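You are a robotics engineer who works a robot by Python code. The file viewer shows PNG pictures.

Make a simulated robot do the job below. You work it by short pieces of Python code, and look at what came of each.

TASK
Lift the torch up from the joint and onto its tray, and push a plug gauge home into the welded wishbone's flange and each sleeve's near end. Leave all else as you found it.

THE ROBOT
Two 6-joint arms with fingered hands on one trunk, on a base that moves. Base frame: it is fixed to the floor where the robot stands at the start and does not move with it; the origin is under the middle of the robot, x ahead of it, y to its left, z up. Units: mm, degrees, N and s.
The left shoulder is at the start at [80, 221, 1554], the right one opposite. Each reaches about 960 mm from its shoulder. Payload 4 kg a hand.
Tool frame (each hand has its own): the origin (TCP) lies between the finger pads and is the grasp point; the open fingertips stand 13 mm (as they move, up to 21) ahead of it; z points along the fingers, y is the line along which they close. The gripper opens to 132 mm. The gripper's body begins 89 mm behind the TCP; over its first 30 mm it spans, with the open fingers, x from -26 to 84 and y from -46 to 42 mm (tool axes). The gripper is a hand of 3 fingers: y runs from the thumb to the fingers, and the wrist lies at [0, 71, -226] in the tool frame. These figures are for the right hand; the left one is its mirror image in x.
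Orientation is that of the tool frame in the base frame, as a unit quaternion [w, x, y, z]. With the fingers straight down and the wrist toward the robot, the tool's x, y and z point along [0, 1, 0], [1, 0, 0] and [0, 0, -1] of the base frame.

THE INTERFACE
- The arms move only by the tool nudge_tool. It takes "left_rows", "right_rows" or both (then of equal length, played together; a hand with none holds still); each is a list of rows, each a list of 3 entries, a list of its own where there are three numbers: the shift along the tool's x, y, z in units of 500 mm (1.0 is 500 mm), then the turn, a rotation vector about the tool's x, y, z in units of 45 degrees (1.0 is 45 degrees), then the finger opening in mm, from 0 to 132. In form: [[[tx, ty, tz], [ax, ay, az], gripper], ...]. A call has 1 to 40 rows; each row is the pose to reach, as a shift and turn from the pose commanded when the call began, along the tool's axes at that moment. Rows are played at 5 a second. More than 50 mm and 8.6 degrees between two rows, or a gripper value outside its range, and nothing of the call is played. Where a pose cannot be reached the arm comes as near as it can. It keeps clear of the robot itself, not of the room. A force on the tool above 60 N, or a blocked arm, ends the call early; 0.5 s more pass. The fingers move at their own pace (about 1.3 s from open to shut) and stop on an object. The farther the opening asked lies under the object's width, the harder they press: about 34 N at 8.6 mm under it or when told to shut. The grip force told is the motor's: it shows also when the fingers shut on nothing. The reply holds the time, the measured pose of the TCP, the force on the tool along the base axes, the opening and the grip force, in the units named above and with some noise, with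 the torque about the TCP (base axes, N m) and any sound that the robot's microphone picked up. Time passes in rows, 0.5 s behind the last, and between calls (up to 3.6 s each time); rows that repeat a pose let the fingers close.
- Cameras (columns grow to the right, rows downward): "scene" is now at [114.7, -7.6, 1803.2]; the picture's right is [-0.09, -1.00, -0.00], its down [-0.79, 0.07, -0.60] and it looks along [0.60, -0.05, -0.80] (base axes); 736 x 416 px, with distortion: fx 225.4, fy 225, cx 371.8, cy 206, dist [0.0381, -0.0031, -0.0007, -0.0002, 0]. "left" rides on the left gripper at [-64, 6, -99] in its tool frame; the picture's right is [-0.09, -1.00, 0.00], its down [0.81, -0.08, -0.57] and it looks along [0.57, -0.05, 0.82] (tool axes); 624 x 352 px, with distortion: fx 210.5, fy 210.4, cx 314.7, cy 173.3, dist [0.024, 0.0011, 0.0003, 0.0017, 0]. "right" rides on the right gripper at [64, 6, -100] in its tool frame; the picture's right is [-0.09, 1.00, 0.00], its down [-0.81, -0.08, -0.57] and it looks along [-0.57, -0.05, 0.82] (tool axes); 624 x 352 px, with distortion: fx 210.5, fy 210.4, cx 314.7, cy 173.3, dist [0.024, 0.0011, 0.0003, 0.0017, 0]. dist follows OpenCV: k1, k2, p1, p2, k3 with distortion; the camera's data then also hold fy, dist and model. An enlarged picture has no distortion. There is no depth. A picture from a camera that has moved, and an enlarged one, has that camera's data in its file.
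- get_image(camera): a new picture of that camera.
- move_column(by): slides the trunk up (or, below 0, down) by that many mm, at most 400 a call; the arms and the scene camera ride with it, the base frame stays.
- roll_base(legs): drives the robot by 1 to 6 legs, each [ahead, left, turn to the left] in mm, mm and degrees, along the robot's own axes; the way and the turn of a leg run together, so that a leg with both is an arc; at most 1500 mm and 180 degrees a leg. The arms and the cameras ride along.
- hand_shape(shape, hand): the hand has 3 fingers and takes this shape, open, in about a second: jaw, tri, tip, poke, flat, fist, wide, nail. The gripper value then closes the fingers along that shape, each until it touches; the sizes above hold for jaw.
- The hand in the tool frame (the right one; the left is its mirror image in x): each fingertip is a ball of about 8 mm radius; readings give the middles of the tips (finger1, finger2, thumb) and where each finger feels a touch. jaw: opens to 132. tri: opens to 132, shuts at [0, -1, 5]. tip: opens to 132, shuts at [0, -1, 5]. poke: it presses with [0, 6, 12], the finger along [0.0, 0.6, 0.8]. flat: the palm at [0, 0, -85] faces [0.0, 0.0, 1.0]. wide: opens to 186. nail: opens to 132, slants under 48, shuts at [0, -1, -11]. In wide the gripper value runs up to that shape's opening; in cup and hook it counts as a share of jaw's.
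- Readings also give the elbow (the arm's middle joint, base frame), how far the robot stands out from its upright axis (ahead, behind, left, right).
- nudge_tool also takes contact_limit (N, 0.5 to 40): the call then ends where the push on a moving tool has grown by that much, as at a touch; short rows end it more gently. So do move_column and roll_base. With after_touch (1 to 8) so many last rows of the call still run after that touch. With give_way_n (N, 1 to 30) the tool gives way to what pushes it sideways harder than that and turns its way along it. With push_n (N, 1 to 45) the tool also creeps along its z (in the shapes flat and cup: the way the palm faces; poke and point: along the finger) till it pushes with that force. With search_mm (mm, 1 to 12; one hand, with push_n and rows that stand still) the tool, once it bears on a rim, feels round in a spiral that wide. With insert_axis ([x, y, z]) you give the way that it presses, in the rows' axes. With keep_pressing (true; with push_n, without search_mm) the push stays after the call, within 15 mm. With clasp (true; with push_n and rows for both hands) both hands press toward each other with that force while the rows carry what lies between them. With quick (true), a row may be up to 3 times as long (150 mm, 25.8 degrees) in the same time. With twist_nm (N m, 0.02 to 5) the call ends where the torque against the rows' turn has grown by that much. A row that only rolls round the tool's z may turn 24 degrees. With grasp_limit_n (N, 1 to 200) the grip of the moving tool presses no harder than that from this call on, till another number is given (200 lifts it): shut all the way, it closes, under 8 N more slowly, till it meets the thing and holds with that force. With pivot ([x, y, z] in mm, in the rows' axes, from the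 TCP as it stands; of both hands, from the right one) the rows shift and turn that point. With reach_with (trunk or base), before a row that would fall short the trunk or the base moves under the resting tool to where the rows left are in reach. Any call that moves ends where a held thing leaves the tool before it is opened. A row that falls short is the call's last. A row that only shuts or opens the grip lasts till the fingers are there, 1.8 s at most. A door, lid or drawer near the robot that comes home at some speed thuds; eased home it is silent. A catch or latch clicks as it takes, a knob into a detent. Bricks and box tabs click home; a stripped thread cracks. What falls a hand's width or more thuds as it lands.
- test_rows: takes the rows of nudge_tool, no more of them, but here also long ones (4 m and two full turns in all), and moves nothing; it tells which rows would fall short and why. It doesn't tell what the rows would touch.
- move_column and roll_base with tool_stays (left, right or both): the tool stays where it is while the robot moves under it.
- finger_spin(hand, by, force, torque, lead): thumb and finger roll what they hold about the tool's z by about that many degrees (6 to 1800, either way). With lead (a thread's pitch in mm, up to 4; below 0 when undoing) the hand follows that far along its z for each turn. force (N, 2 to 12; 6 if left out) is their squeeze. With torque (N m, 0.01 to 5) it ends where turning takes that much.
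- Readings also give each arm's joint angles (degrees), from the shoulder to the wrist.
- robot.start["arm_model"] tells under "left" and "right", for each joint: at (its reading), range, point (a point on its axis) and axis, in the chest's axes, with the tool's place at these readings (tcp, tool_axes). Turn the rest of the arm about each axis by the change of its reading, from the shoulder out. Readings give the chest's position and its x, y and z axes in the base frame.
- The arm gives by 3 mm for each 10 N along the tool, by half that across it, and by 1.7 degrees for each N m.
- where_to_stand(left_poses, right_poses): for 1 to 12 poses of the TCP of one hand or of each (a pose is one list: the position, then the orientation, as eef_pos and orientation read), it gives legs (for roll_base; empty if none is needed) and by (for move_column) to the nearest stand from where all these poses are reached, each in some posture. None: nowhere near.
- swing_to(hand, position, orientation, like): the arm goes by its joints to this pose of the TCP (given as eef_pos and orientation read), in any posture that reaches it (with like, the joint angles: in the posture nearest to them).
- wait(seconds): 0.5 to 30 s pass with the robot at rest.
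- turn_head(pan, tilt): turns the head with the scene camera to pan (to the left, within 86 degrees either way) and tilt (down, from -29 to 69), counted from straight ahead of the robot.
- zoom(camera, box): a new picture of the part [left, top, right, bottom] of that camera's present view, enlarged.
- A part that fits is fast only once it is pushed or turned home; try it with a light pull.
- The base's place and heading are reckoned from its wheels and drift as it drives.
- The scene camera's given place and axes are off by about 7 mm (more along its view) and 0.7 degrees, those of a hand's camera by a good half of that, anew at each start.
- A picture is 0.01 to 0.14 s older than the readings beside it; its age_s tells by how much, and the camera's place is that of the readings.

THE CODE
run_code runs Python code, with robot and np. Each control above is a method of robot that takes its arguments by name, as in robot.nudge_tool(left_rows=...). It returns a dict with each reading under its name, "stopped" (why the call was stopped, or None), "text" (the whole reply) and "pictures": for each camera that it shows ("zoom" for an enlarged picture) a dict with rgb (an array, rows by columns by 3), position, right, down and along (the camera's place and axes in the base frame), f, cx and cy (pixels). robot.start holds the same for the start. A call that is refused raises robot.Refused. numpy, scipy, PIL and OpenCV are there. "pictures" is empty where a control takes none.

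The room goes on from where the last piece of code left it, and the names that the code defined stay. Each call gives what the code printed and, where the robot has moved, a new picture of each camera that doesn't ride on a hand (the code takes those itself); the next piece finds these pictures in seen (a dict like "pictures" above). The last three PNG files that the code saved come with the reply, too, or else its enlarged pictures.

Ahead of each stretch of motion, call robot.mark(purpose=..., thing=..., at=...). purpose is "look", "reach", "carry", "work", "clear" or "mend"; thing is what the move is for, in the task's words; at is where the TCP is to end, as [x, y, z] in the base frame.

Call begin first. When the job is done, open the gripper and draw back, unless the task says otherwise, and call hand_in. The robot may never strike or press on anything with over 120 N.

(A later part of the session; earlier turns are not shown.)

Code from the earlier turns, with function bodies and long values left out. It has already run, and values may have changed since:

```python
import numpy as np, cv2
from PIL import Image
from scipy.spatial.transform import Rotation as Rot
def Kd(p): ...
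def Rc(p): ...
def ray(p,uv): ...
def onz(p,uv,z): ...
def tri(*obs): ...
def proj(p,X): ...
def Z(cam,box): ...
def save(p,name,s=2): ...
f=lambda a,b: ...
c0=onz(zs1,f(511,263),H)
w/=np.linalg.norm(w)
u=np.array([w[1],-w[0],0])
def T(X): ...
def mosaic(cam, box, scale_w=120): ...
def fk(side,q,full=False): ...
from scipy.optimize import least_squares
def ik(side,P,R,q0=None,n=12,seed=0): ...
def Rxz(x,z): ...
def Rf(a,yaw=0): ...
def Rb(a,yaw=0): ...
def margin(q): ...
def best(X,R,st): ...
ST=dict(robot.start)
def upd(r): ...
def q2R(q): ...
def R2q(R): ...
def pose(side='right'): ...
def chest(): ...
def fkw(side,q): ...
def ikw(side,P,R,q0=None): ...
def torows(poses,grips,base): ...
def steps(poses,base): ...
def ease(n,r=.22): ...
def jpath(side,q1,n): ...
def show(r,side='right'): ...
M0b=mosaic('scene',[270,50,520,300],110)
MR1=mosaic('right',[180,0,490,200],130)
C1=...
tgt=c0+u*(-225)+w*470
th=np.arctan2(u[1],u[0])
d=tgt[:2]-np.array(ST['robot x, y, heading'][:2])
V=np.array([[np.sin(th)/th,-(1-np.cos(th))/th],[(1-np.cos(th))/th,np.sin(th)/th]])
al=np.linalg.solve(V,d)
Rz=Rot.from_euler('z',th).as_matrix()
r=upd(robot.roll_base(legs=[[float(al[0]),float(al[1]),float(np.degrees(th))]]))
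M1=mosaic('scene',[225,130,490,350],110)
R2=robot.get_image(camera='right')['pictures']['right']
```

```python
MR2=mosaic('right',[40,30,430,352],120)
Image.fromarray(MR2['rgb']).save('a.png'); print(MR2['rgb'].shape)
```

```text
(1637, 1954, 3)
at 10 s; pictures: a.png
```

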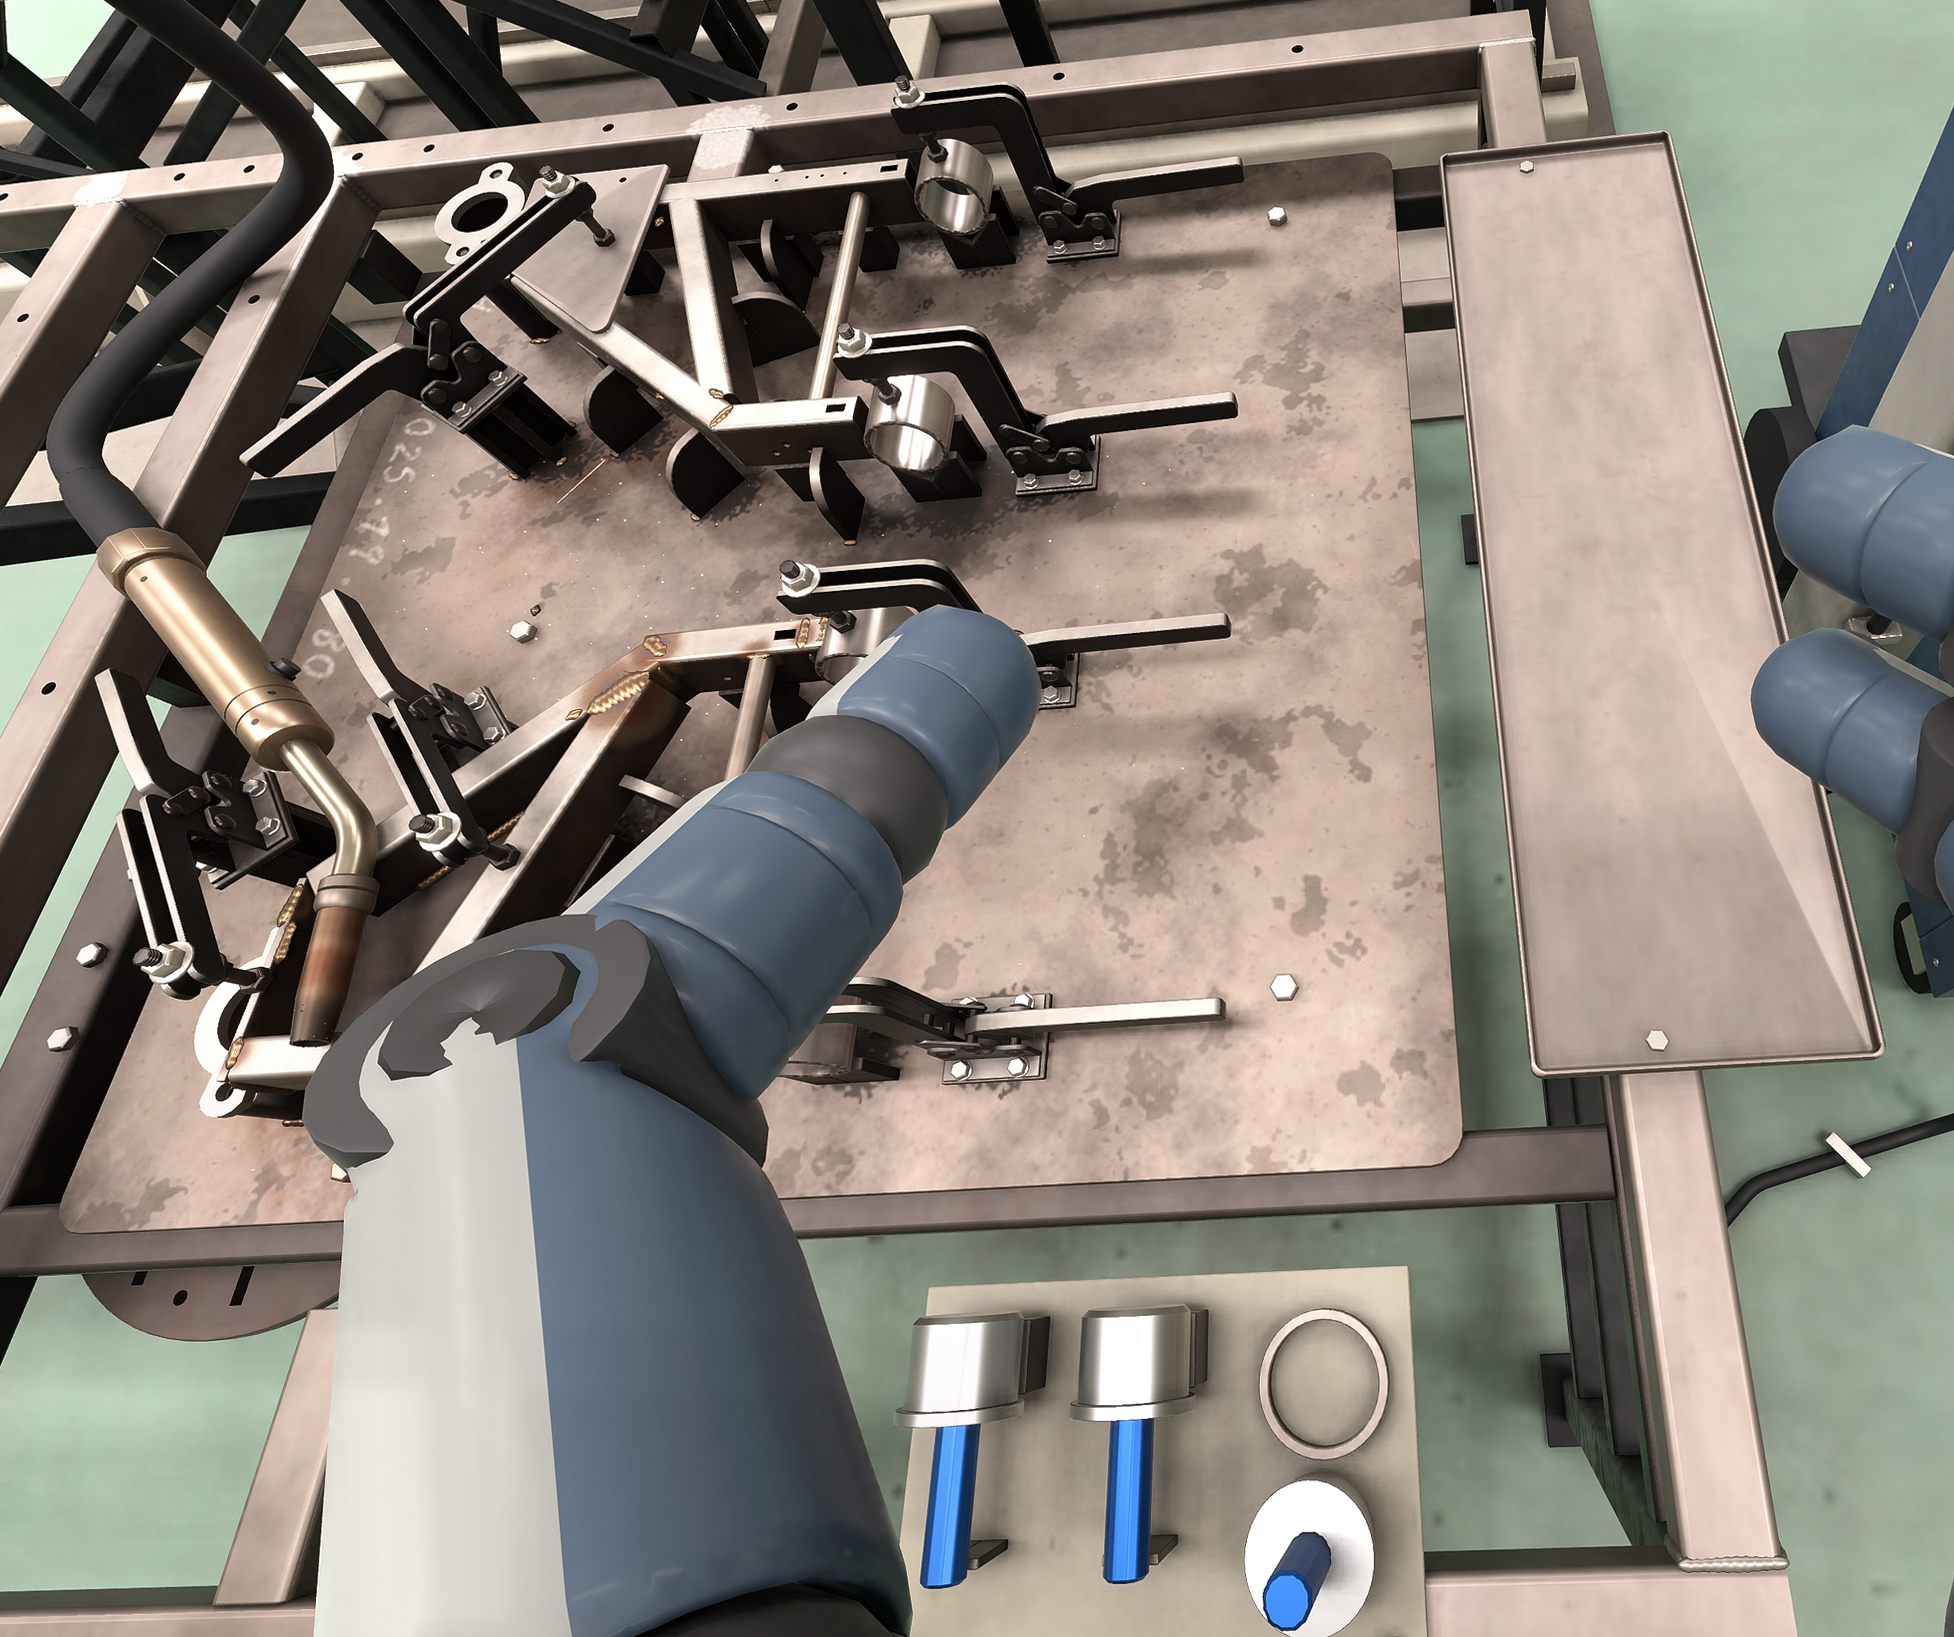

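```python
VW={'s0':(M0b,'scene',0),'r1':(MR1,'right',0),'s1':(M1,'scene',1),'r2':(MR2,'right',1)}
OB={}
def add(name,**kw): OB.setdefault(name,{}).update(kw)
add('rackL',s0=(604,1027),r1=(252,549),s1=(1072,1318))
add('rackR',s0=(790,1140),r1=(444,689),s1=(1382,1286))
add('hole1',s0=(543,990),r1=(199,508),s1=(953,1324))
add('hole2',s0=(272,825),s1=(392,1384))
add('boltN',s0=(903,961),r1=(666,468),s1=(1194,908),r2=(1284,986))
add('boltF',s0=(1184,630),r1=(1068,66),s1=(1080,324),r2=(1277,214))
add('trayboltN',s0=(1075,1044),r1=(832,560),s1=(1486,912),r2=(1658,1040))
add('trayboltF',s0=(1342,675),r1=(1261,80),s1=(1294,309),r2=(1527,166))
add('brass',s0=(429,765),r1=(182,267),s1=(464,1069))
add('g3top',s0=(798,1027),r1=(420,537),s1=(1351,1186),r2=(1287,1601))
add('ear',s0=(418,697),r1=(160,187),s1=(390,1001),r2=(223,1095))
add('slot1',s0=(649,786),r1=(373,262),s1=(809,929))
add('slot2',s0=(779,660),r1=(557,111),s1=(800,647),r2=(784,634))
add('slot3',s0=(872,578),r1=(687,12),s1=(795,476),r2=(835,408))
add('slot4',s0=(981,484),s1=(792,286),r2=(889,168))
add('clamp1',s0=(683,752),r1=(381,201),s1=(862,886))
add('clamp2',s0=(820,624),r1=(584,43),s1=(846,599),r2=(790,569))
add('clampA',s0=(468,617),r1=(181,64),s1=(420,878),r2=(143,959))
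add('clampB',s0=(602,634),r1=(325,72),s1=(608,777),r2=(420,824))
add('boltM',s0=(633,598),r1=(437,74),s1=(509,648),r2=(523,630))
add('hb1',s0=(398,597),r1=(150,119),s1=(199,846))
add('fh1',s0=(1260,547),s1=(1100,206),r2=(1297,48))
add('fh2',s0=(1109,488),s1=(912,217),r2=(1058,76))
add('fh3',s0=(948,425),s1=(692,230),r2=(792,106))
add('fh4',s0=(842,384),s1=(534,239),r2=(608,127))
add('ch1',s0=(437,496),s1=(168,689),r2=(48,688))
add('ch2',s0=(615,374),s1=(250,372),r2=(254,299))
add('ch0',s0=(226,641),s1=(53,1133))
LEVEL=[['hole1','hole2','fh1','fh2','fh3','fh4','ch0','ch1','ch2'],['boltN','boltF','boltM','brass'],['trayboltN','trayboltF']]
REF=1
PIV={0:np.array([770,235,0.]),1:np.array([770,235,0.])}
CAL={'scene':np.zeros(6),'right':np.zeros(6),'left':np.zeros(6)}; STD={}; VE={}; PT={}
def corr(p,cam,stand=None,ve=None,cal=None,std=None):
    cal=CAL if cal is None else cal; std=STD if std is None else std
    stand=REF if stand is None else stand
    e=cal[cam]+(0 if ve is None else ve); R=Rc(p); U,_,Vt=np.linalg.svd(R); R=U@Vt
    o=np.array(p['position'],float)+R@e[3:]; R=R@Rot.from_rotvec(np.radians(e[:3])).as_matrix()
    if stand!=REF:
        s_=std.get(stand,np.zeros(3)); Rz=Rot.from_euler('z',s_[2],degrees=True).as_matrix()
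        o=Rz@(o-PIV[stand])+PIV[stand]+np.array([s_[0],s_[1],0]); R=Rz@R
    q=dict(p); q.update(position=o,right=R[:,0],down=R[:,1],along=R[:,2]); return q
def V(n): p,c,s_=VW[n]; return corr(p,c,s_,VE.get(n))
def pj(p,X):
    c=(np.atleast_2d(X)-p['position'])@Rc(p); return c[:,:2]/c[:,2:]*p['f']+[p['cx'],p['cy']]
def BA(verbose=True):
    names=[n for n in OB if len(OB[n])>=2]; vs=list(VW); cams=sorted({VW[v][1] for v in vs}); sts=sorted({VW[v][2] for v in vs}-{REF})
    X0=np.array([PT[n] if n in PT else tri(*[(V(v),uv) for v,uv in OB[n].items()])[0] for n in names])
    x0=np.r_[np.concatenate([CAL[c] for c in cams]),np.concatenate([STD.get(s_,np.zeros(3)) for s_ in sts]),np.concatenate([VE.get(v,np.zeros(6)) for v in vs]),X0.ravel()]
    byv={v:([i for i,n in enumerate(names) if v in OB[n]],np.array([OB[n][v] for n in names if v in OB[n]],float)) for v in vs}
    def unp(x):
        i=0;cal={};std={};ve={}
        for c in cams: cal[c]=x[i:i+6];i+=6
        for s_ in sts: std[s_]=x[i:i+3];i+=3
        for v in vs: ve[v]=x[i:i+6];i+=6
        return cal,std,ve,x[i:].reshape(-1,3)
    def res(x,det=False):
        cal,std,ve,X=unp(x);out=[];D={}
        for v in vs:
            idx,uv=byv[v]
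            if len(idx):
                e=pj(corr(*VW[v],ve[v],cal,std),X[idx])-uv; out.append(e.ravel()/1.0); D[v]=(idx,e)
            out.append(ve[v]/np.array([.05,.05,.05,.4,.4,.4]))
        for c in cams: out.append(cal[c]/(np.array([.5,.5,.5,4,4,7]) if c=='scene' else np.array([.3,.3,.3,2.5,2.5,4])))
        for s_ in sts: out.append(std[s_]/np.array([12,12,1.]))
        for g in LEVEL:
            z=np.array([X[names.index(n),2] for n in g if n in names]); out.append((z-z.mean())/.5)
        return D if det else np.concatenate(out)
    s_=least_squares(res,x0,loss='soft_l1',f_scale=2,x_scale='jac',max_nfev=40)
    cal,std,ve,X=unp(s_.x); CAL.update(cal);STD.update(std);VE.update(ve);PT.update(dict(zip(names,X)))
    if verbose:
        with np.printoptions(precision=2):
            print('cal',cal,'\nstand',std)
            for v,(idx,e) in res(s_.x,True).items():
                print(v,'rms %.2f'%np.sqrt((e**2).mean()),'ve',ve[v],[(names[i],np.round(a,1).tolist()) for i,a in zip(idx,e) if np.abs(a).max()>2.5])
BA()
def setT():
    global u,w,c0
    w=PT['fh4']-PT['fh1']+PT['hole2']-PT['hole1']; w[2]=0; w/=np.linalg.norm(w); u=np.array([w[1],-w[0],0])
    c0=np.array([771.7,235.1,0])
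    print('table heading',np.degrees(np.arctan2(u[1],u[0])))
setT()
def W(a): return c0+u*a[0]+w*a[1]+np.array([0,0,a[2]])
for n in PT: print(n,T(PT[n]))
```

```text
cal {'right': array([-0.02, -0.57, -0.07,  0.7 ,  1.69, -1.86]), 'scene': array([ 0.09,  0.41, -0.19, -2.76, -3.7 ,  8.02])} 
stand {0: array([-10.03,  -0.42,  -0.5 ])}
s0 rms 0.79 ve [-0.01  0.02  0.    0.03  0.06 -0.12] [('slot2', [2.9, 0.9])]
r1 rms 7.93 ve [ 0.02  0.04 -0.02 -0.01 -0.05  0.16] [('slot3', [-3.6, -0.2]), ('hb1', [41.5, -25.4])]
s1 rms 0.61 ve [ 0.01 -0.02 -0.   -0.06 -0.1   0.15] [('clampA', [-0.2, -3.0])]
r2 rms 0.43 ve [-0.02 -0.05  0.02  0.03  0.09 -0.18] []
table heading -42.19101567014604
rackL [278.8 -98.5 741.4]
rackR [ 278.4 -296.1  742. ]
hole1 [283.9 -24.1 731.2]
hole2 [283.7 321.7 731.1]
boltN [ 569.3 -241.6  656.6]
boltF [1211.5 -241.8  656.6]
trayboltN [ 514.5 -438.3  737.2]
trayboltF [1136.1 -438.4  737.2]
brass [496.  318.8 656.6]
g3top [ 320.2 -267.8  831.1]
ear [535.3 364.8 699.8]
slot1 [548.5  56.9 735.5]
slot2 [788.6  57.5 737.2]
slot3 [971.7  56.3 735.1]
slot4 [1211.9   52.6  736.1]
clamp1 [548.6  15.2 804.2]
clamp2 [789.5  15.  803.4]
clampA [587.9 324.  795.9]
clampB [652.2 196.5 795.6]
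boltM [862.4 317.9 656.6]
hb1 [696.3 553.4 649.6]
fh1 [1308.5 -271.4  731.1]
fh2 [1308.3  -73.8  731. ]
fh3 [1308.6  153.3  731. ]
fh4 [1308.6  314.2  731. ]
ch1 [798.7 567.4 730.9]
ch2 [1146.6  567.   730.9]
ch0 [454.  567.6 731. ]
at 10 s; pictures: none, as the robot has not moved
```

```python
del OB['hb1']['r1']; BA()
from PIL import ImageDraw
def crop(p,box,s=3,name=None,pts=None,lines=None,grid=20):
    x0,y0,x1,y1=box
    M=np.array([[s,0,-x0*s],[0,s,-y0*s]],float)
    im=Image.fromarray(cv2.warpAffine(p['rgb'],M,(int((x1-x0)*s),int((y1-y0)*s)),flags=cv2.INTER_CUBIC)); d=ImageDraw.Draw(im)
    if grid:
        for x in range(int(np.ceil(x0/grid))*grid,int(x1),grid): d.line([((x-x0)*s,0),((x-x0)*s,8)],fill='yellow'); d.text(((x-x0)*s+2,8),str(x),fill='yellow')
        for y in range(int(np.ceil(y0/grid))*grid,int(y1),grid): d.line([(0,(y-y0)*s),(8,(y-y0)*s)],fill='yellow'); d.text((10,(y-y0)*s-5),str(y),fill='yellow')
    if pts is not None:
        for a in pts: x,y=(a[0]-x0)*s,(a[1]-y0)*s; d.ellipse([x-1.5,y-1.5,x+1.5,y+1.5],fill='red')
    for l in lines or []: d.line([((a[0]-x0)*s,(a[1]-y0)*s) for a in l],fill='red')
    if name: im.save(name)
    return im
add('t_holeU',s1=(272,601),r2=(144,579),s0=(514,470)); add('t_holeL',s1=(408,711),r2=(255,721),s0=(534,558))
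tp={'nozzle':dict(s0=(488,691),r1=(213,163),s1=(509,945),r2=(310,1043)),
'collar':dict(s0=(530,646),r1=(272,110),s1=(506,835),r2=(347,892)),
'neckroot':dict(s0=(538,575),r1=(298,29),s1=(427,735),r2=(293,748)),
'trigger':dict(s0=(552,542),s1=(396,673),r2=(286,668)),
'rearring':dict(s0=(513,461),s1=(247,590),r2=(150,568)),
'boot':dict(s0=(503,405),s1=(170,528),r2=(88,480)),
'holeU':OB['t_holeU'],'holeL':OB['t_holeL']}
TP={}
for k,o in tp.items():
    X,e=tri(*[(V(v),uv) for v,uv in o.items()]); TP[k]=X; print(k,T(X),e)
crop(M1,(120,480,560,980),2,'a.png'); crop(M0b,(440,360,640,720),3,'b.png'); crop(MR2,(20,430,420,1080),1.6,'c.png')
```

```text
cal {'right': array([-0.04, -0.57, -0.08,  0.72,  1.68, -1.92]), 'scene': array([ 0.09,  0.41, -0.17, -2.84, -3.64,  8.18])} 
stand {0: array([-10.14,  -0.5 ,  -0.48])}
s0 rms 0.77 ve [-0.    0.02  0.01 -0.    0.07 -0.12] [('slot2', [2.9, 1.0])]
r1 rms 0.83 ve [ 0.02  0.03 -0.03  0.01 -0.08  0.09] [('slot3', [-3.2, -0.3])]
s1 rms 0.54 ve [ 0.   -0.02 -0.01 -0.03 -0.1   0.14] [('clampA', [-0.2, -2.7])]
r2 rms 0.45 ve [-0.02 -0.05  0.02  0.01  0.12 -0.11] []
nozzle [551.5 270.8 745.6] [0.5, 0.4, 0.1, 0.4]
collar [635.4 281.3 746.3] [2.0, 0.5, 2.2, 0.7]
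neckroot [728.4 347.4 751.9] [2.6, 2.8, 2.8, 2.0]
trigger [788.5 379.7 747.7] [2.4, 1.6, 1.5]
rearring [877.4 512.3 752.1] [5.7, 0.8, 5.0]
boot [950.5 588.5 758.8] [9.9, 6.3, 6.0]
holeU [852.2 484.1 767.4] [1.8, 2.2, 3.8]
holeL [740.4 361.6 764. ] [1.3, 1.0, 2.1]
at 10 s; pictures: a.png, b.png, c.png
```

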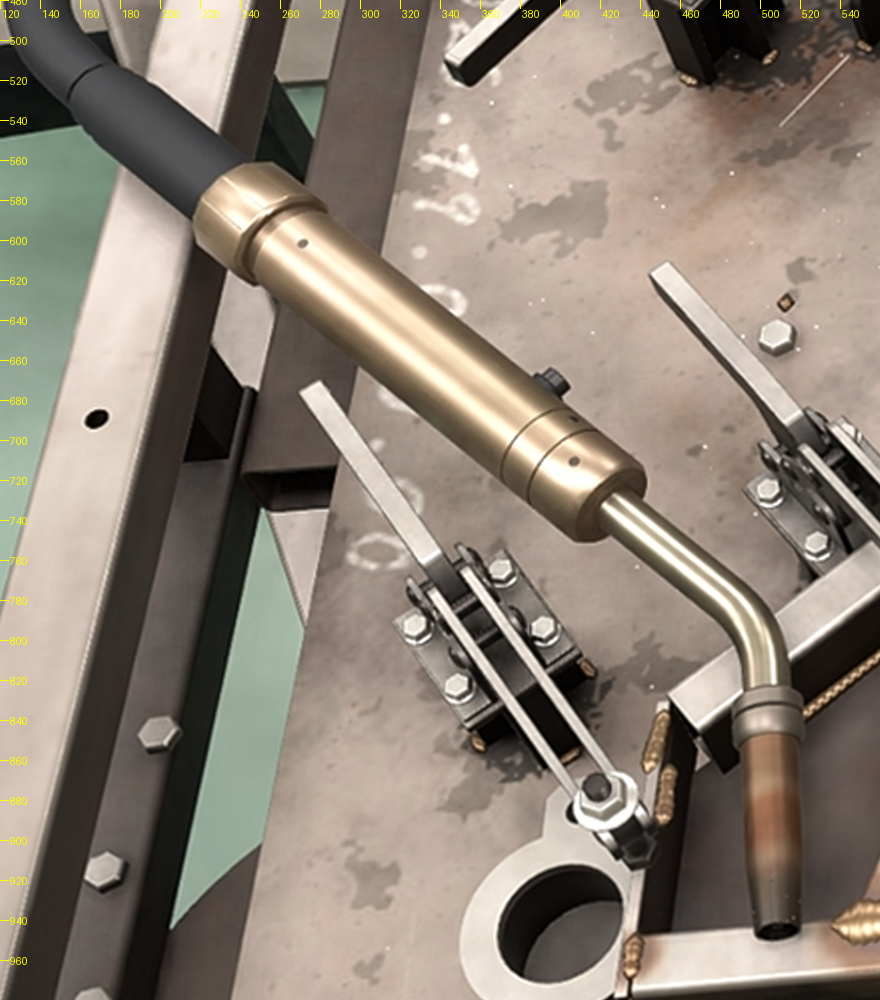

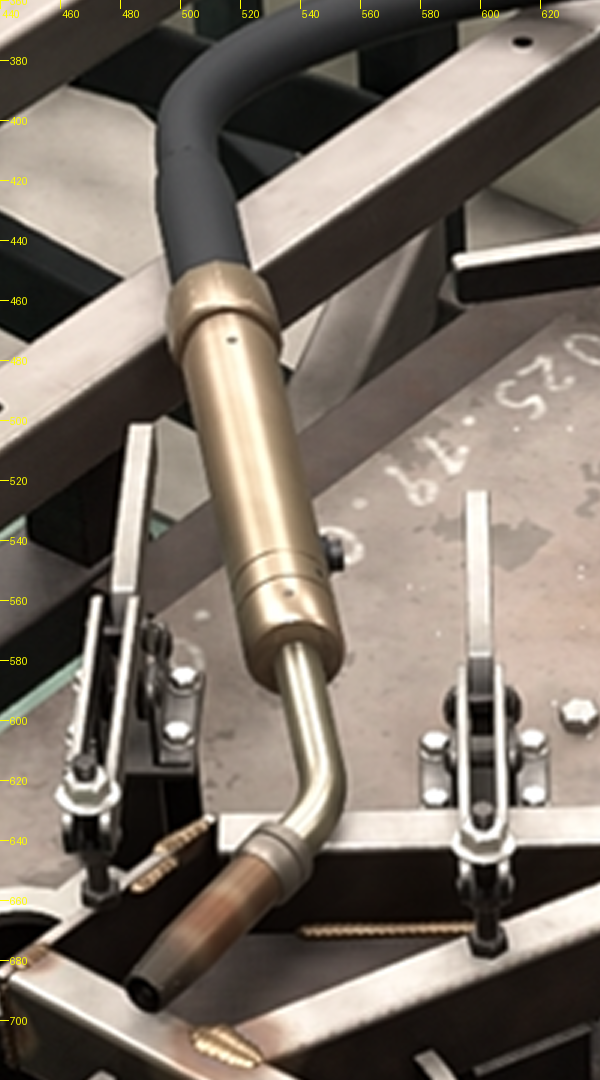

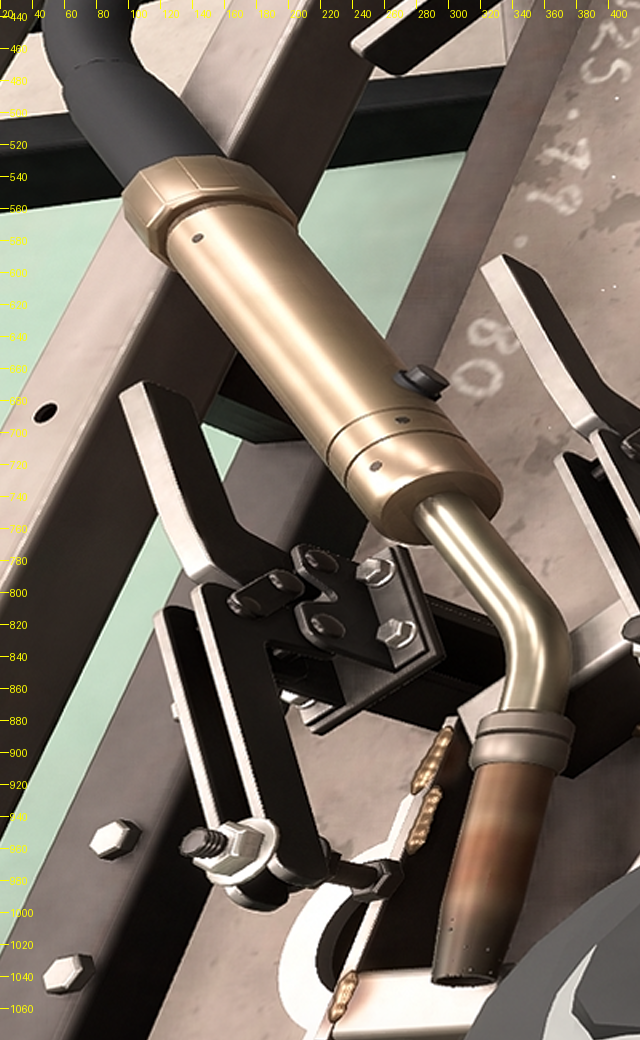

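```python
tp={'levA_end':dict(s0=(487,502),s1=(276,673),r2=(103,671)),
'levB_end':dict(s0=(599,524),s1=(451,615),r2=(329,593)),
'trayNL':dict(s0=(1008,1019),r1=(750,527),s1=(1408,934),r2=(1534,1072)),
'trayNR':dict(s0=(1175,1108),r1=(953,644),s1=(1629,917),r2=(1883,1054)),
'trayFL':dict(s0=(1295,645),r1=(1203,44),s1=(1231,298),r2=(1442,155)),
'trayFR':dict(s0=(1442,700),r1=(1393,104),s1=(1394,290),r2=(1668,132)),
'flange':dict(s0=(443,678),s1=(401,942)),
'slv1':dict(s0=(671,829),r1=(396,317),s1=(868,962)),
'slv2':dict(s0=(803,698),r1=(583,162),s1=(852,683)),
'g1end':dict(s0=(651,988),r1=(292,495),s1=(1103,1236),r2=(944,1582)),
'g2end':dict(s0=(721,1028),r1=(365,545),s1=(1221,1223),r2=(1126,1577)),
'g1col':dict(s0=(690,947),r1=(349,445),s1=(1092,1137),r2=(957,1420)),
'g2col':dict(s0=(758,986),r1=(418,492),s1=(1206,1127),r2=(1132,1415)),
'g3col':dict(s0=(793,1068),r1=(444,596),s1=(1334,1206),r2=(1310,1553)),
}
for k,o in tp.items():
    X,e=tri(*[(V(v),uv) for v,uv in o.items()]); TP[k]=X; print(k,T(X),e)
print('post',T(onz(V('s0'),(452,1035),10)),T(onz(V('s0'),(452,1080),10)),'leg',T(onz(V('s0'),(805,1537),3)),T(onz(V('s0'),(861,1578),3)),T(onz(V('s0'),(838,1490),3)))
print('column',T(onz(V('s0'),(1245,1295),10)))
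# hose: intersect rays of one view with the curve in the other
h0=np.array([(505,420),(505,395),(525,375),(560,363),(620,350),(680,340),(712,330),(730,305),(738,250),(740,150),(740,10)],float)
h1=np.array([(170,528),(143,490),(141,455),(165,405),(215,355),(290,310),(360,280),(410,255),(428,210),(427,150),(410,70),(393,0)],float)
from scipy.interpolate import interp1d
hh=interp1d(np.arange(len(h0)),h0,axis=0)(np.linspace(0,len(h0)-1,300))
for b in h1:
    c=[tri((V('s0'),a),(V('s1'),b)) for a in hh]; i=int(np.argmin([x[1][0] for x in c])); print(T(c[i][0]),c[i][1])
```

```text
levA_end [777.8 463.9 774.9] [1.0, 0.6, 0.7]
levB_end [820.7 333.4 775.6] [0.7, 0.6, 0.6]
trayNL [ 503.  -376.9  738.1] [1.1, 0.7, 0.4, 0.7]
trayNR [ 500.3 -539.8  742.5] [1.1, 0.5, 0.9, 1.1]
trayFL [1151.2 -377.6  740.5] [2.5, 0.5, 1.4, 0.8]
trayFR [1146.3 -540.   744.7] [1.9, 1.1, 0.3, 0.5]
flange [579.2 364.5 698.7] [1.6, 1.6]
slv1 [527.8  15.5 715. ] [2.0, 1.1, 1.0]
slv2 [767.7  15.4 716.1] [3.9, 2.3, 3.9]
g1end [ 316.5 -121.5  776.2] [0.7, 0.7, 0.8, 0.7]
g2end [ 316.7 -195.8  776.7] [0.5, 0.3, 0.6, 0.8]
g1col [ 372.5 -122.4  778.8] [0.6, 1.0, 2.3, 1.5]
g2col [ 371.2 -196.2  780. ] [0.5, 2.0, 2.5, 0.5]
g3col [ 320.5 -268.1  774.3] [0.4, 1.0, 0.8, 0.9]
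post [555.9 432.2  10. ] [495.  377.9  10. ] leg [ 252.3 -396.1    3. ] [ 251.6 -475.1    3. ] [ 323.6 -396.7    3. ]
column [ 861.2 -684.5   10. ]
[953.4 592.5 746.6] [1.4, 1.4]
[990.7 621.6 753.6] [0.2, 0.2]
[1036.   635.9  748.1] [0.2, 0.2]
[1101.   631.8  741.5] [0.0, 0.0]
[1161.7  599.   741.2] [0.3, 0.3]
[1187.4  524.7  768.7] [0.2, 0.2]
[1171.1  442.9  816.7] [0.0, 0.0]
[1116.4  369.7  893.2] [0.1, 0.1]
[1060.9  321.8  989.9] [0.2, 0.2]
[1017.7  292.8 1082.2] [0.4, 0.4]
[ 987.2  275.5 1173.5] [0.1, 0.1]
[ 969.7  266.1 1237.6] [0.6, 0.6]
at 10 s; pictures: none, as the robot has not moved
```

```python
crop(MR1,(260,370,580,680),3,'a.png'); crop(MR2,(880,1280,1420,1637),2,'b.png'); crop(M1,(1020,1040,1420,1300),2.6,'c.png')
```

```text
at 10 s; pictures: a.png, b.png, c.png
```

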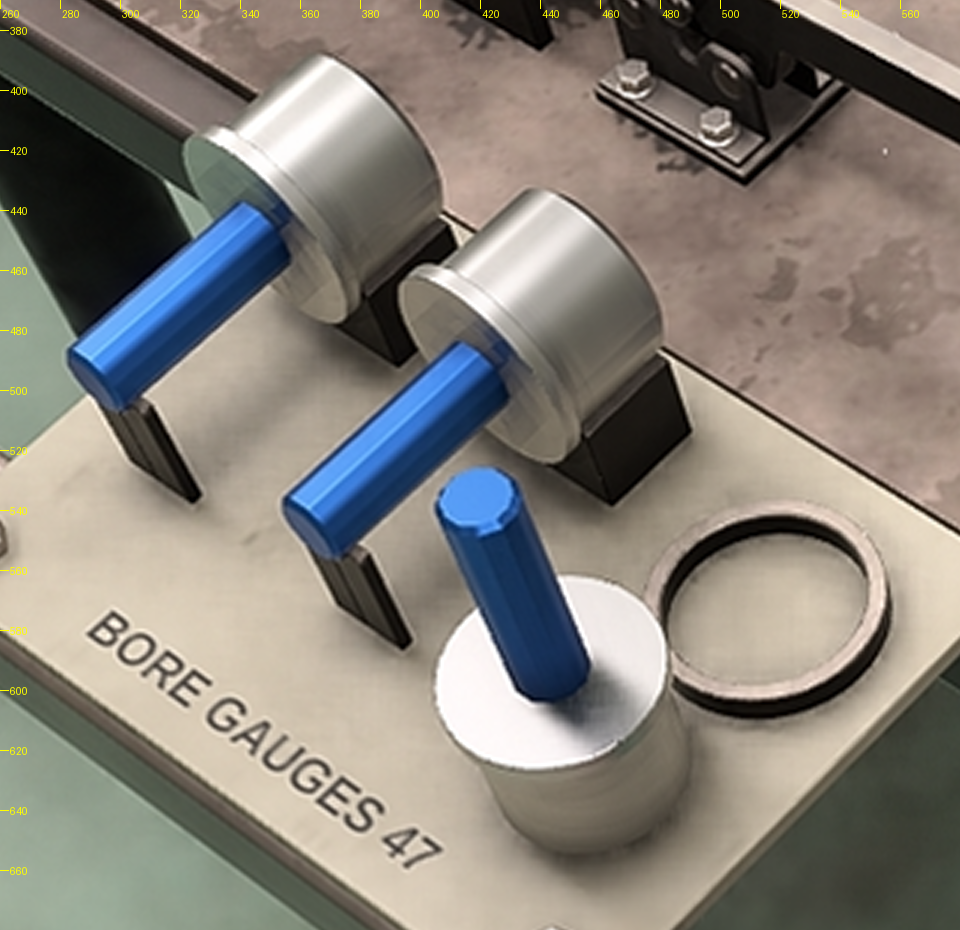

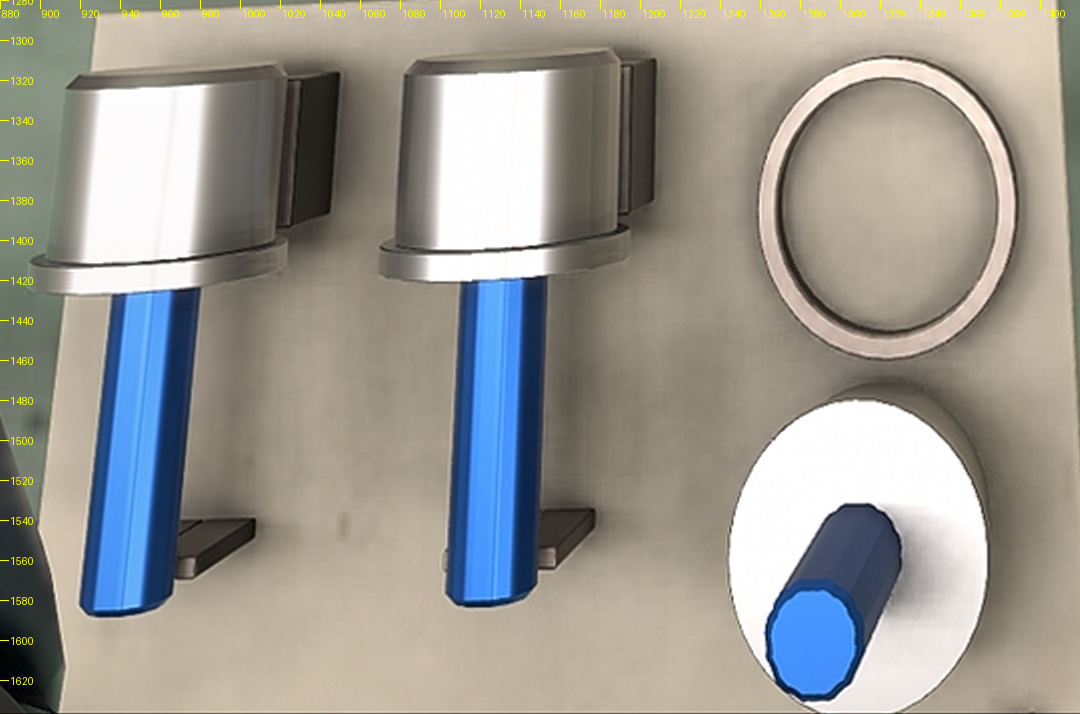

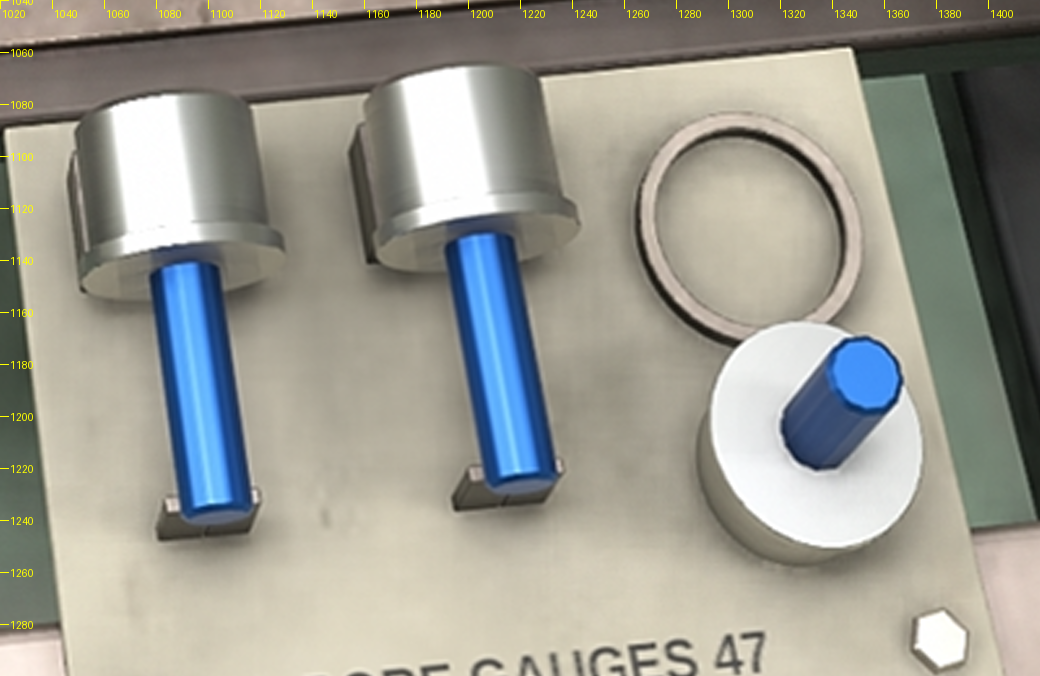

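```python
hT=T(TP['rearring'])-T(TP['neckroot']); hT[2]=0; hT/=np.linalg.norm(hT); yawT=np.degrees(np.arctan2(hT[1],hT[0])); print(yawT)
G=T(TP['neckroot'])+hT*145; print(G)
for st in [(110,330,30,1350),(110,330,30,1300),(110,300,35,1300)]:
    print(st,[best(G+[0,0,dz],Rf(a,yawT),st) for a in (0,10) for dz in (0,180)])
for st in [(110,-100,30,1350),(110,-100,30,1300),(110,-100,15,1300),(110,-100,35,1300)]:
    print(st,[best(np.array([865,-487,756+dz]),Rf(a,0),st) for a in (0,10) for dz in (0,180)])
res=[]
for u0 in (0,40,80):
  for w0 in (80,160,240):
    for hd in (0,15,30):
      for h in (1300,1350):
        st=(u0,w0,hd,h)
        ms=[best(X,R,st)[0] for X,R in [((350,-122,778),Rf(20)),((350,-122,860),Rf(20)),((350,-196,860),Rf(20)),((745,15,716),Rf(20))]]
        ms.append(max(best((320,-268,880),Rf(0,y),st)[0] for y in (-60,-30)))
        ms.append(max(best((579,365,735),Rf(0,y),st)[0] for y in (0,-30)))
        res.append((min(ms),st,np.round(ms)))
res.sort(key=lambda a:-a[0])
for a in res[:12]: print(a)
```

```text
47.897867417949826
[825.6 455.  751.9]
(110, 330, 30, 1350) [(np.float64(-8.188460585437019), [9, 53, 12, 35, -85, 54]), (np.float64(-12.727057832319458), [9, 45, 58, 40, -115, 79]), (np.float64(21.120265877295907), [10, 40, 36, 39, -91, 53]), (np.float64(1.4210854715202004e-14), [10, 38, 71, 44, -115, 75])]
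(110, 330, 30, 1300) [(np.float64(16.130516086834987), [9, 47, 33, 36, -99, 63]), (np.float64(-35.4652188666484), [9, 46, 63, 43, -115, 85]), (np.float64(15.647820769054789), [10, 37, 51, 40, -99, 61]), (np.float64(-20.38538611707739), [10, 38, 77, 46, -115, 81])]
(110, 300, 35, 1300) [(np.float64(15.335518118174491), [12, 45, 38, 36, -100, 66]), (np.float64(-34.2513191342826), [12, 44, 66, 44, -115, 87]), (np.float64(15.799777208625343), [14, 35, 54, 40, -99, 63]), (np.float64(-18.33470391777692), [14, 37, 79, 47, -115, 83])]
(110, -100, 30, 1350) [(np.float64(-19.091742811153075), [58, 54, 12, -146, 84, -127]), (np.float64(-4.823160410862724), [58, 50, 50, -141, 115, -105]), (np.float64(-2.893720737610316), [60, 53, 12, 39, -82, 45]), (np.float64(0.7505830141105037), [60, 42, 64, -137, 114, -108])]
(110, -100, 30, 1300) [(np.float64(-3.2790323107752553), [58, 58, 12, -146, 91, -124]), (np.float64(-27.63478022968848), [58, 55, 47, -140, 115, -101]), (np.float64(17.583559967292146), [60, 42, 42, -141, 97, -123]), (np.float64(-17.440885800764658), [60, 43, 70, -135, 115, -102])]
(110, -100, 15, 1300) [(np.float64(-17.047915885341546), [38, 58, 12, 36, -86, 59]), (np.float64(0.4953681981706808), [38, 56, 46, 40, -115, 80]), (np.float64(10.853831267744507), [40, 51, 26, 40, -88, 56]), (np.float64(1.8503502625870283), [40, 48, 62, 44, -113, 79])]
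(110, -100, 35, 1300) [(np.float64(-1.472797289401043), [65, 58, 12, -146, 92, -125]), (np.float64(-33.91868764035771), [65, 61, 34, -141, 115, -106]), (np.float64(15.944559196609646), [67, 42, 43, -142, 99, -124]), (np.float64(-23.820391963523832), [67, 42, 71, -134, 115, -103])]
(np.float64(-4.742665253565983), (40, 80, 0, 1350), array([21.,  8.,  0., 27.,  8., -5.]))
(np.float64(-8.977187817239797), (0, 80, 0, 1300), array([16.,  4., -9., 24.,  6., -4.]))
(np.float64(-9.754548666445569), (80, 80, 0, 1350), array([ 19.,   5., -10.,  42.,   6.,  10.]))
(np.float64(-15.44696304278048), (40, 80, 0, 1300), array([ 13.,   0., -15.,  41.,   2.,  12.]))
(np.float64(-15.685330078849105), (0, 80, 15, 1350), array([ 18.,   8., -16.,  35.,   7.,  15.]))
(np.float64(-22.02209662888625), (0, 160, 0, 1350), array([ 12.,   2., -22.,  -2.,   7.,  20.]))
(np.float64(-23.39695738527215), (80, 80, 0, 1300), array([ 10., -15., -23.,  46.,  -5.,  29.]))
(np.float64(-23.925790664725625), (0, 80, 0, 1350), array([ 24.,  11.,   3.,  -6.,  12., -24.]))
(np.float64(-25.71479557290439), (40, 80, 15, 1350), array([ 14.,   5., -26.,  48.,   2.,  29.]))
(np.float64(-30.44027189695775), (0, 80, 15, 1300), array([ 12.,   0., -30.,  46.,  -3.,  30.]))
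(np.float64(-31.34647473319459), (40, 160, 0, 1350), array([  9.,  -3., -31.,  30.,   3.,  26.]))
(np.float64(-37.351787830224296), (80, 80, 15, 1350), array([  7.,  -4., -37.,  48., -11.,  40.]))
at 10 s; pictures: none, as the robot has not moved
```

```python
def TR(): return np.array([u,w,[0,0,1.]]).T
def drive_leg(u0,w0,hd):
    x,y,h=ST['robot x, y, heading']; tg=W((u0,w0,0)); hT_=np.degrees(np.arctan2(u[1],u[0]))+hd
    th=np.radians(hT_-h); Rz=Rot.from_euler('z',-h,degrees=True).as_matrix(); d=(Rz@(tg-np.array([x,y,0])))[:2]
    if abs(th)>1e-4:
        Vm=np.array([[np.sin(th)/th,-(1-np.cos(th))/th],[(1-np.cos(th))/th,np.sin(th)/th]]); d=np.linalg.solve(Vm,d)
    return [float(d[0]),float(d[1]),float(np.degrees(th))]
leg=drive_leg(110,325,30); print(leg)
robot.mark(purpose='reach',thing='torch',at=W((699,285,1189)).tolist())
r=upd(robot.roll_base(legs=[leg])); show(r); print(r['robot x, y, heading'],T(np.r_[r['robot x, y, heading'][:2],0]))
assert r['stopped'] is None
robot.mark(purpose='reach',thing='torch',at=(pose()[0]+[0,0,-230]).tolist())
r=upd(robot.move_column(by=-230)); show(r); print(r['chest position'],T(pose()[0]),T(pose('left')[0]))
```

```text
[191.11287519766537, 289.8985410910075, 30.60898432985396]
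t 12.8 stopped None
   eef_pos [1477.0, -27.1, 1190.3]
   orientation [0.048, 0.862, -0.085, 0.498]
   force [-0.2, 0.4, 0.0]
   ft_torque [-0.03, 0.01, 0.04]
   width 79.5
   grip_force 0.0
   joint angles [40.2, -12.1, 0.0, 129.5, 67.5, -95.5, 47.6]
[1061.7, 395.7, -11.3] [107.  313.8   0. ]
t 16.0 stopped None
   eef_pos [1478.8, -24.6, 961.8]
   orientation [0.049, 0.862, -0.082, 0.497]
   force [0.4, 0.0, -0.4]
   ft_torque [0.03, 0.0, -0.02]
   width 79.5
   grip_force 0.1
   joint angles [40.2, -12.1, 0.0, 129.5, 67.5, -95.5, 47.6]
[1064.7, 394.2, 1325.4] [698.3 282.5 961.8] [ 100.3 1028.9  964.3]
at 16 s; pictures: scene
```

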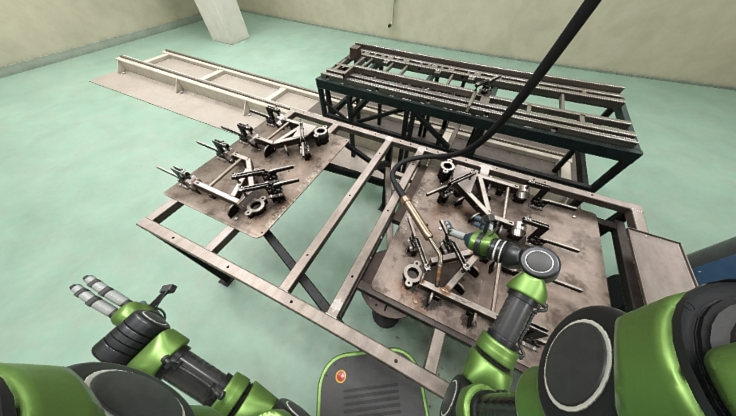

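```python
M2=mosaic('scene',[340,140,620,350],110); MR3=mosaic('right',[0,0,624,352],130)
PIV[2]=np.r_[ST['robot x, y, heading'][:2],0]
VW['s2']=(M2,'scene',2); VW['r3']=(MR3,'right',2)
Image.fromarray(M2['rgb']).save('a.png'); save(MR3,'b.png',.6)
def gray(n):
    p=VW[n][0]
    if '_g' not in p: p['_g']=cv2.cvtColor(p['rgb'],cv2.COLOR_RGB2GRAY).astype(np.float32)
    return p['_g']
def patch(n,X,half,res_,p=None):
    p=V(n) if p is None else p
    a=np.arange(-half,half+1)*res_; gx,gy=np.meshgrid(a,a)
    Q=X+gx.reshape(-1,1)*u+gy.reshape(-1,1)*w
    if (((Q-p['position'])@p['along'])<20).any(): return None
    uv=pj(p,Q).astype(np.float32); g=gray(n)
    if uv.min()<1 or uv[:,0].max()>g.shape[1]-2 or uv[:,1].max()>g.shape[0]-2: return None
    px=np.linalg.norm(X-p['position'])/p['f']
    key='_g%d'%int(round(min(4,res_/px)))
    P_=VW[n][0]
    if key not in P_: k=int(key[2:]); P_[key]=cv2.GaussianBlur(g,(0,0),k*.45) if k>1 else g
    return cv2.remap(P_[key],uv[:,0].reshape(gx.shape),uv[:,1].reshape(gx.shape),cv2.INTER_LINEAR)
def match(name,new,search=15,half=14,res_=.7,thr=.75,X=None,refs=None):
    X=PT[name] if X is None else X; pn=V(new); dn=X-pn['position']; dn/=np.linalg.norm(dn)
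    refs=refs or [v for v in OB[name] if v!=new]
    def ang(v): d=X-V(v)['position']; return -(d@dn)/np.linalg.norm(d)
    sr=int(search/res_); B=patch(new,X,half+sr,res_,pn)
    if B is None: return None
    for v in sorted(refs,key=ang)[:2]:
        pv=V(v); A=patch(v,onz(pv,OB[name][v],X[2]),half,res_,pv)
        if A is None: continue
        c=cv2.matchTemplate(B,A,cv2.TM_CCOEFF_NORMED); j,i=np.unravel_index(c.argmax(),c.shape)
        if c[j,i]<thr or i in(0,c.shape[1]-1) or j in (0,c.shape[0]-1): continue
        dx=(c[j,i-1]-c[j,i+1])/(2*(c[j,i-1]-2*c[j,i]+c[j,i+1])); dy=(c[j-1,i]-c[j+1,i])/(2*(c[j-1,i]-2*c[j,i]+c[j+1,i]))
        d=np.array([i+dx-sr,j+dy-sr])*res_
        return tuple(pj(pn,X+d[0]*u+d[1]*w)[0]),d,float(c[j,i])
    return None
for v in ['s2','r3']:
    for n in list(PT):
        m=match(n,v,search=20)
        if m: print(v,n,m[1],round(m[2],2))
```

```text
s2 boltF [7.1 2. ] 0.93
s2 brass [ 7.2 -0.2] 0.82
s2 ear [7.6 0.8] 0.98
s2 slot3 [6.5 0.9] 0.98
s2 slot4 [6.4 2.1] 0.98
s2 fh1 [6.2 2.6] 0.99
s2 fh2 [5.7 2.3] 0.99
s2 fh3 [5.1 2.1] 0.99
s2 fh4 [5.1 1.6] 0.99
s2 ch1 [6.2 0. ] 0.99
s2 ch2 [4.6 1.2] 0.98
r3 ear [ 9.1 -0.4] 0.98
r3 slot3 [4.5 1.2] 0.96
r3 slot4 [2.7 2.3] 0.95
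r3 boltM [ 5.4 -0.3] 0.96
r3 fh3 [1.2 1.5] 0.97
r3 ch1 [ 5.6 -2.2] 0.99
r3 ch2 [ 2.9 -3. ] 0.95
r3 ch0 [ 8.3 -2.8] 0.98
at 16 s; pictures: a.png, b.png
```

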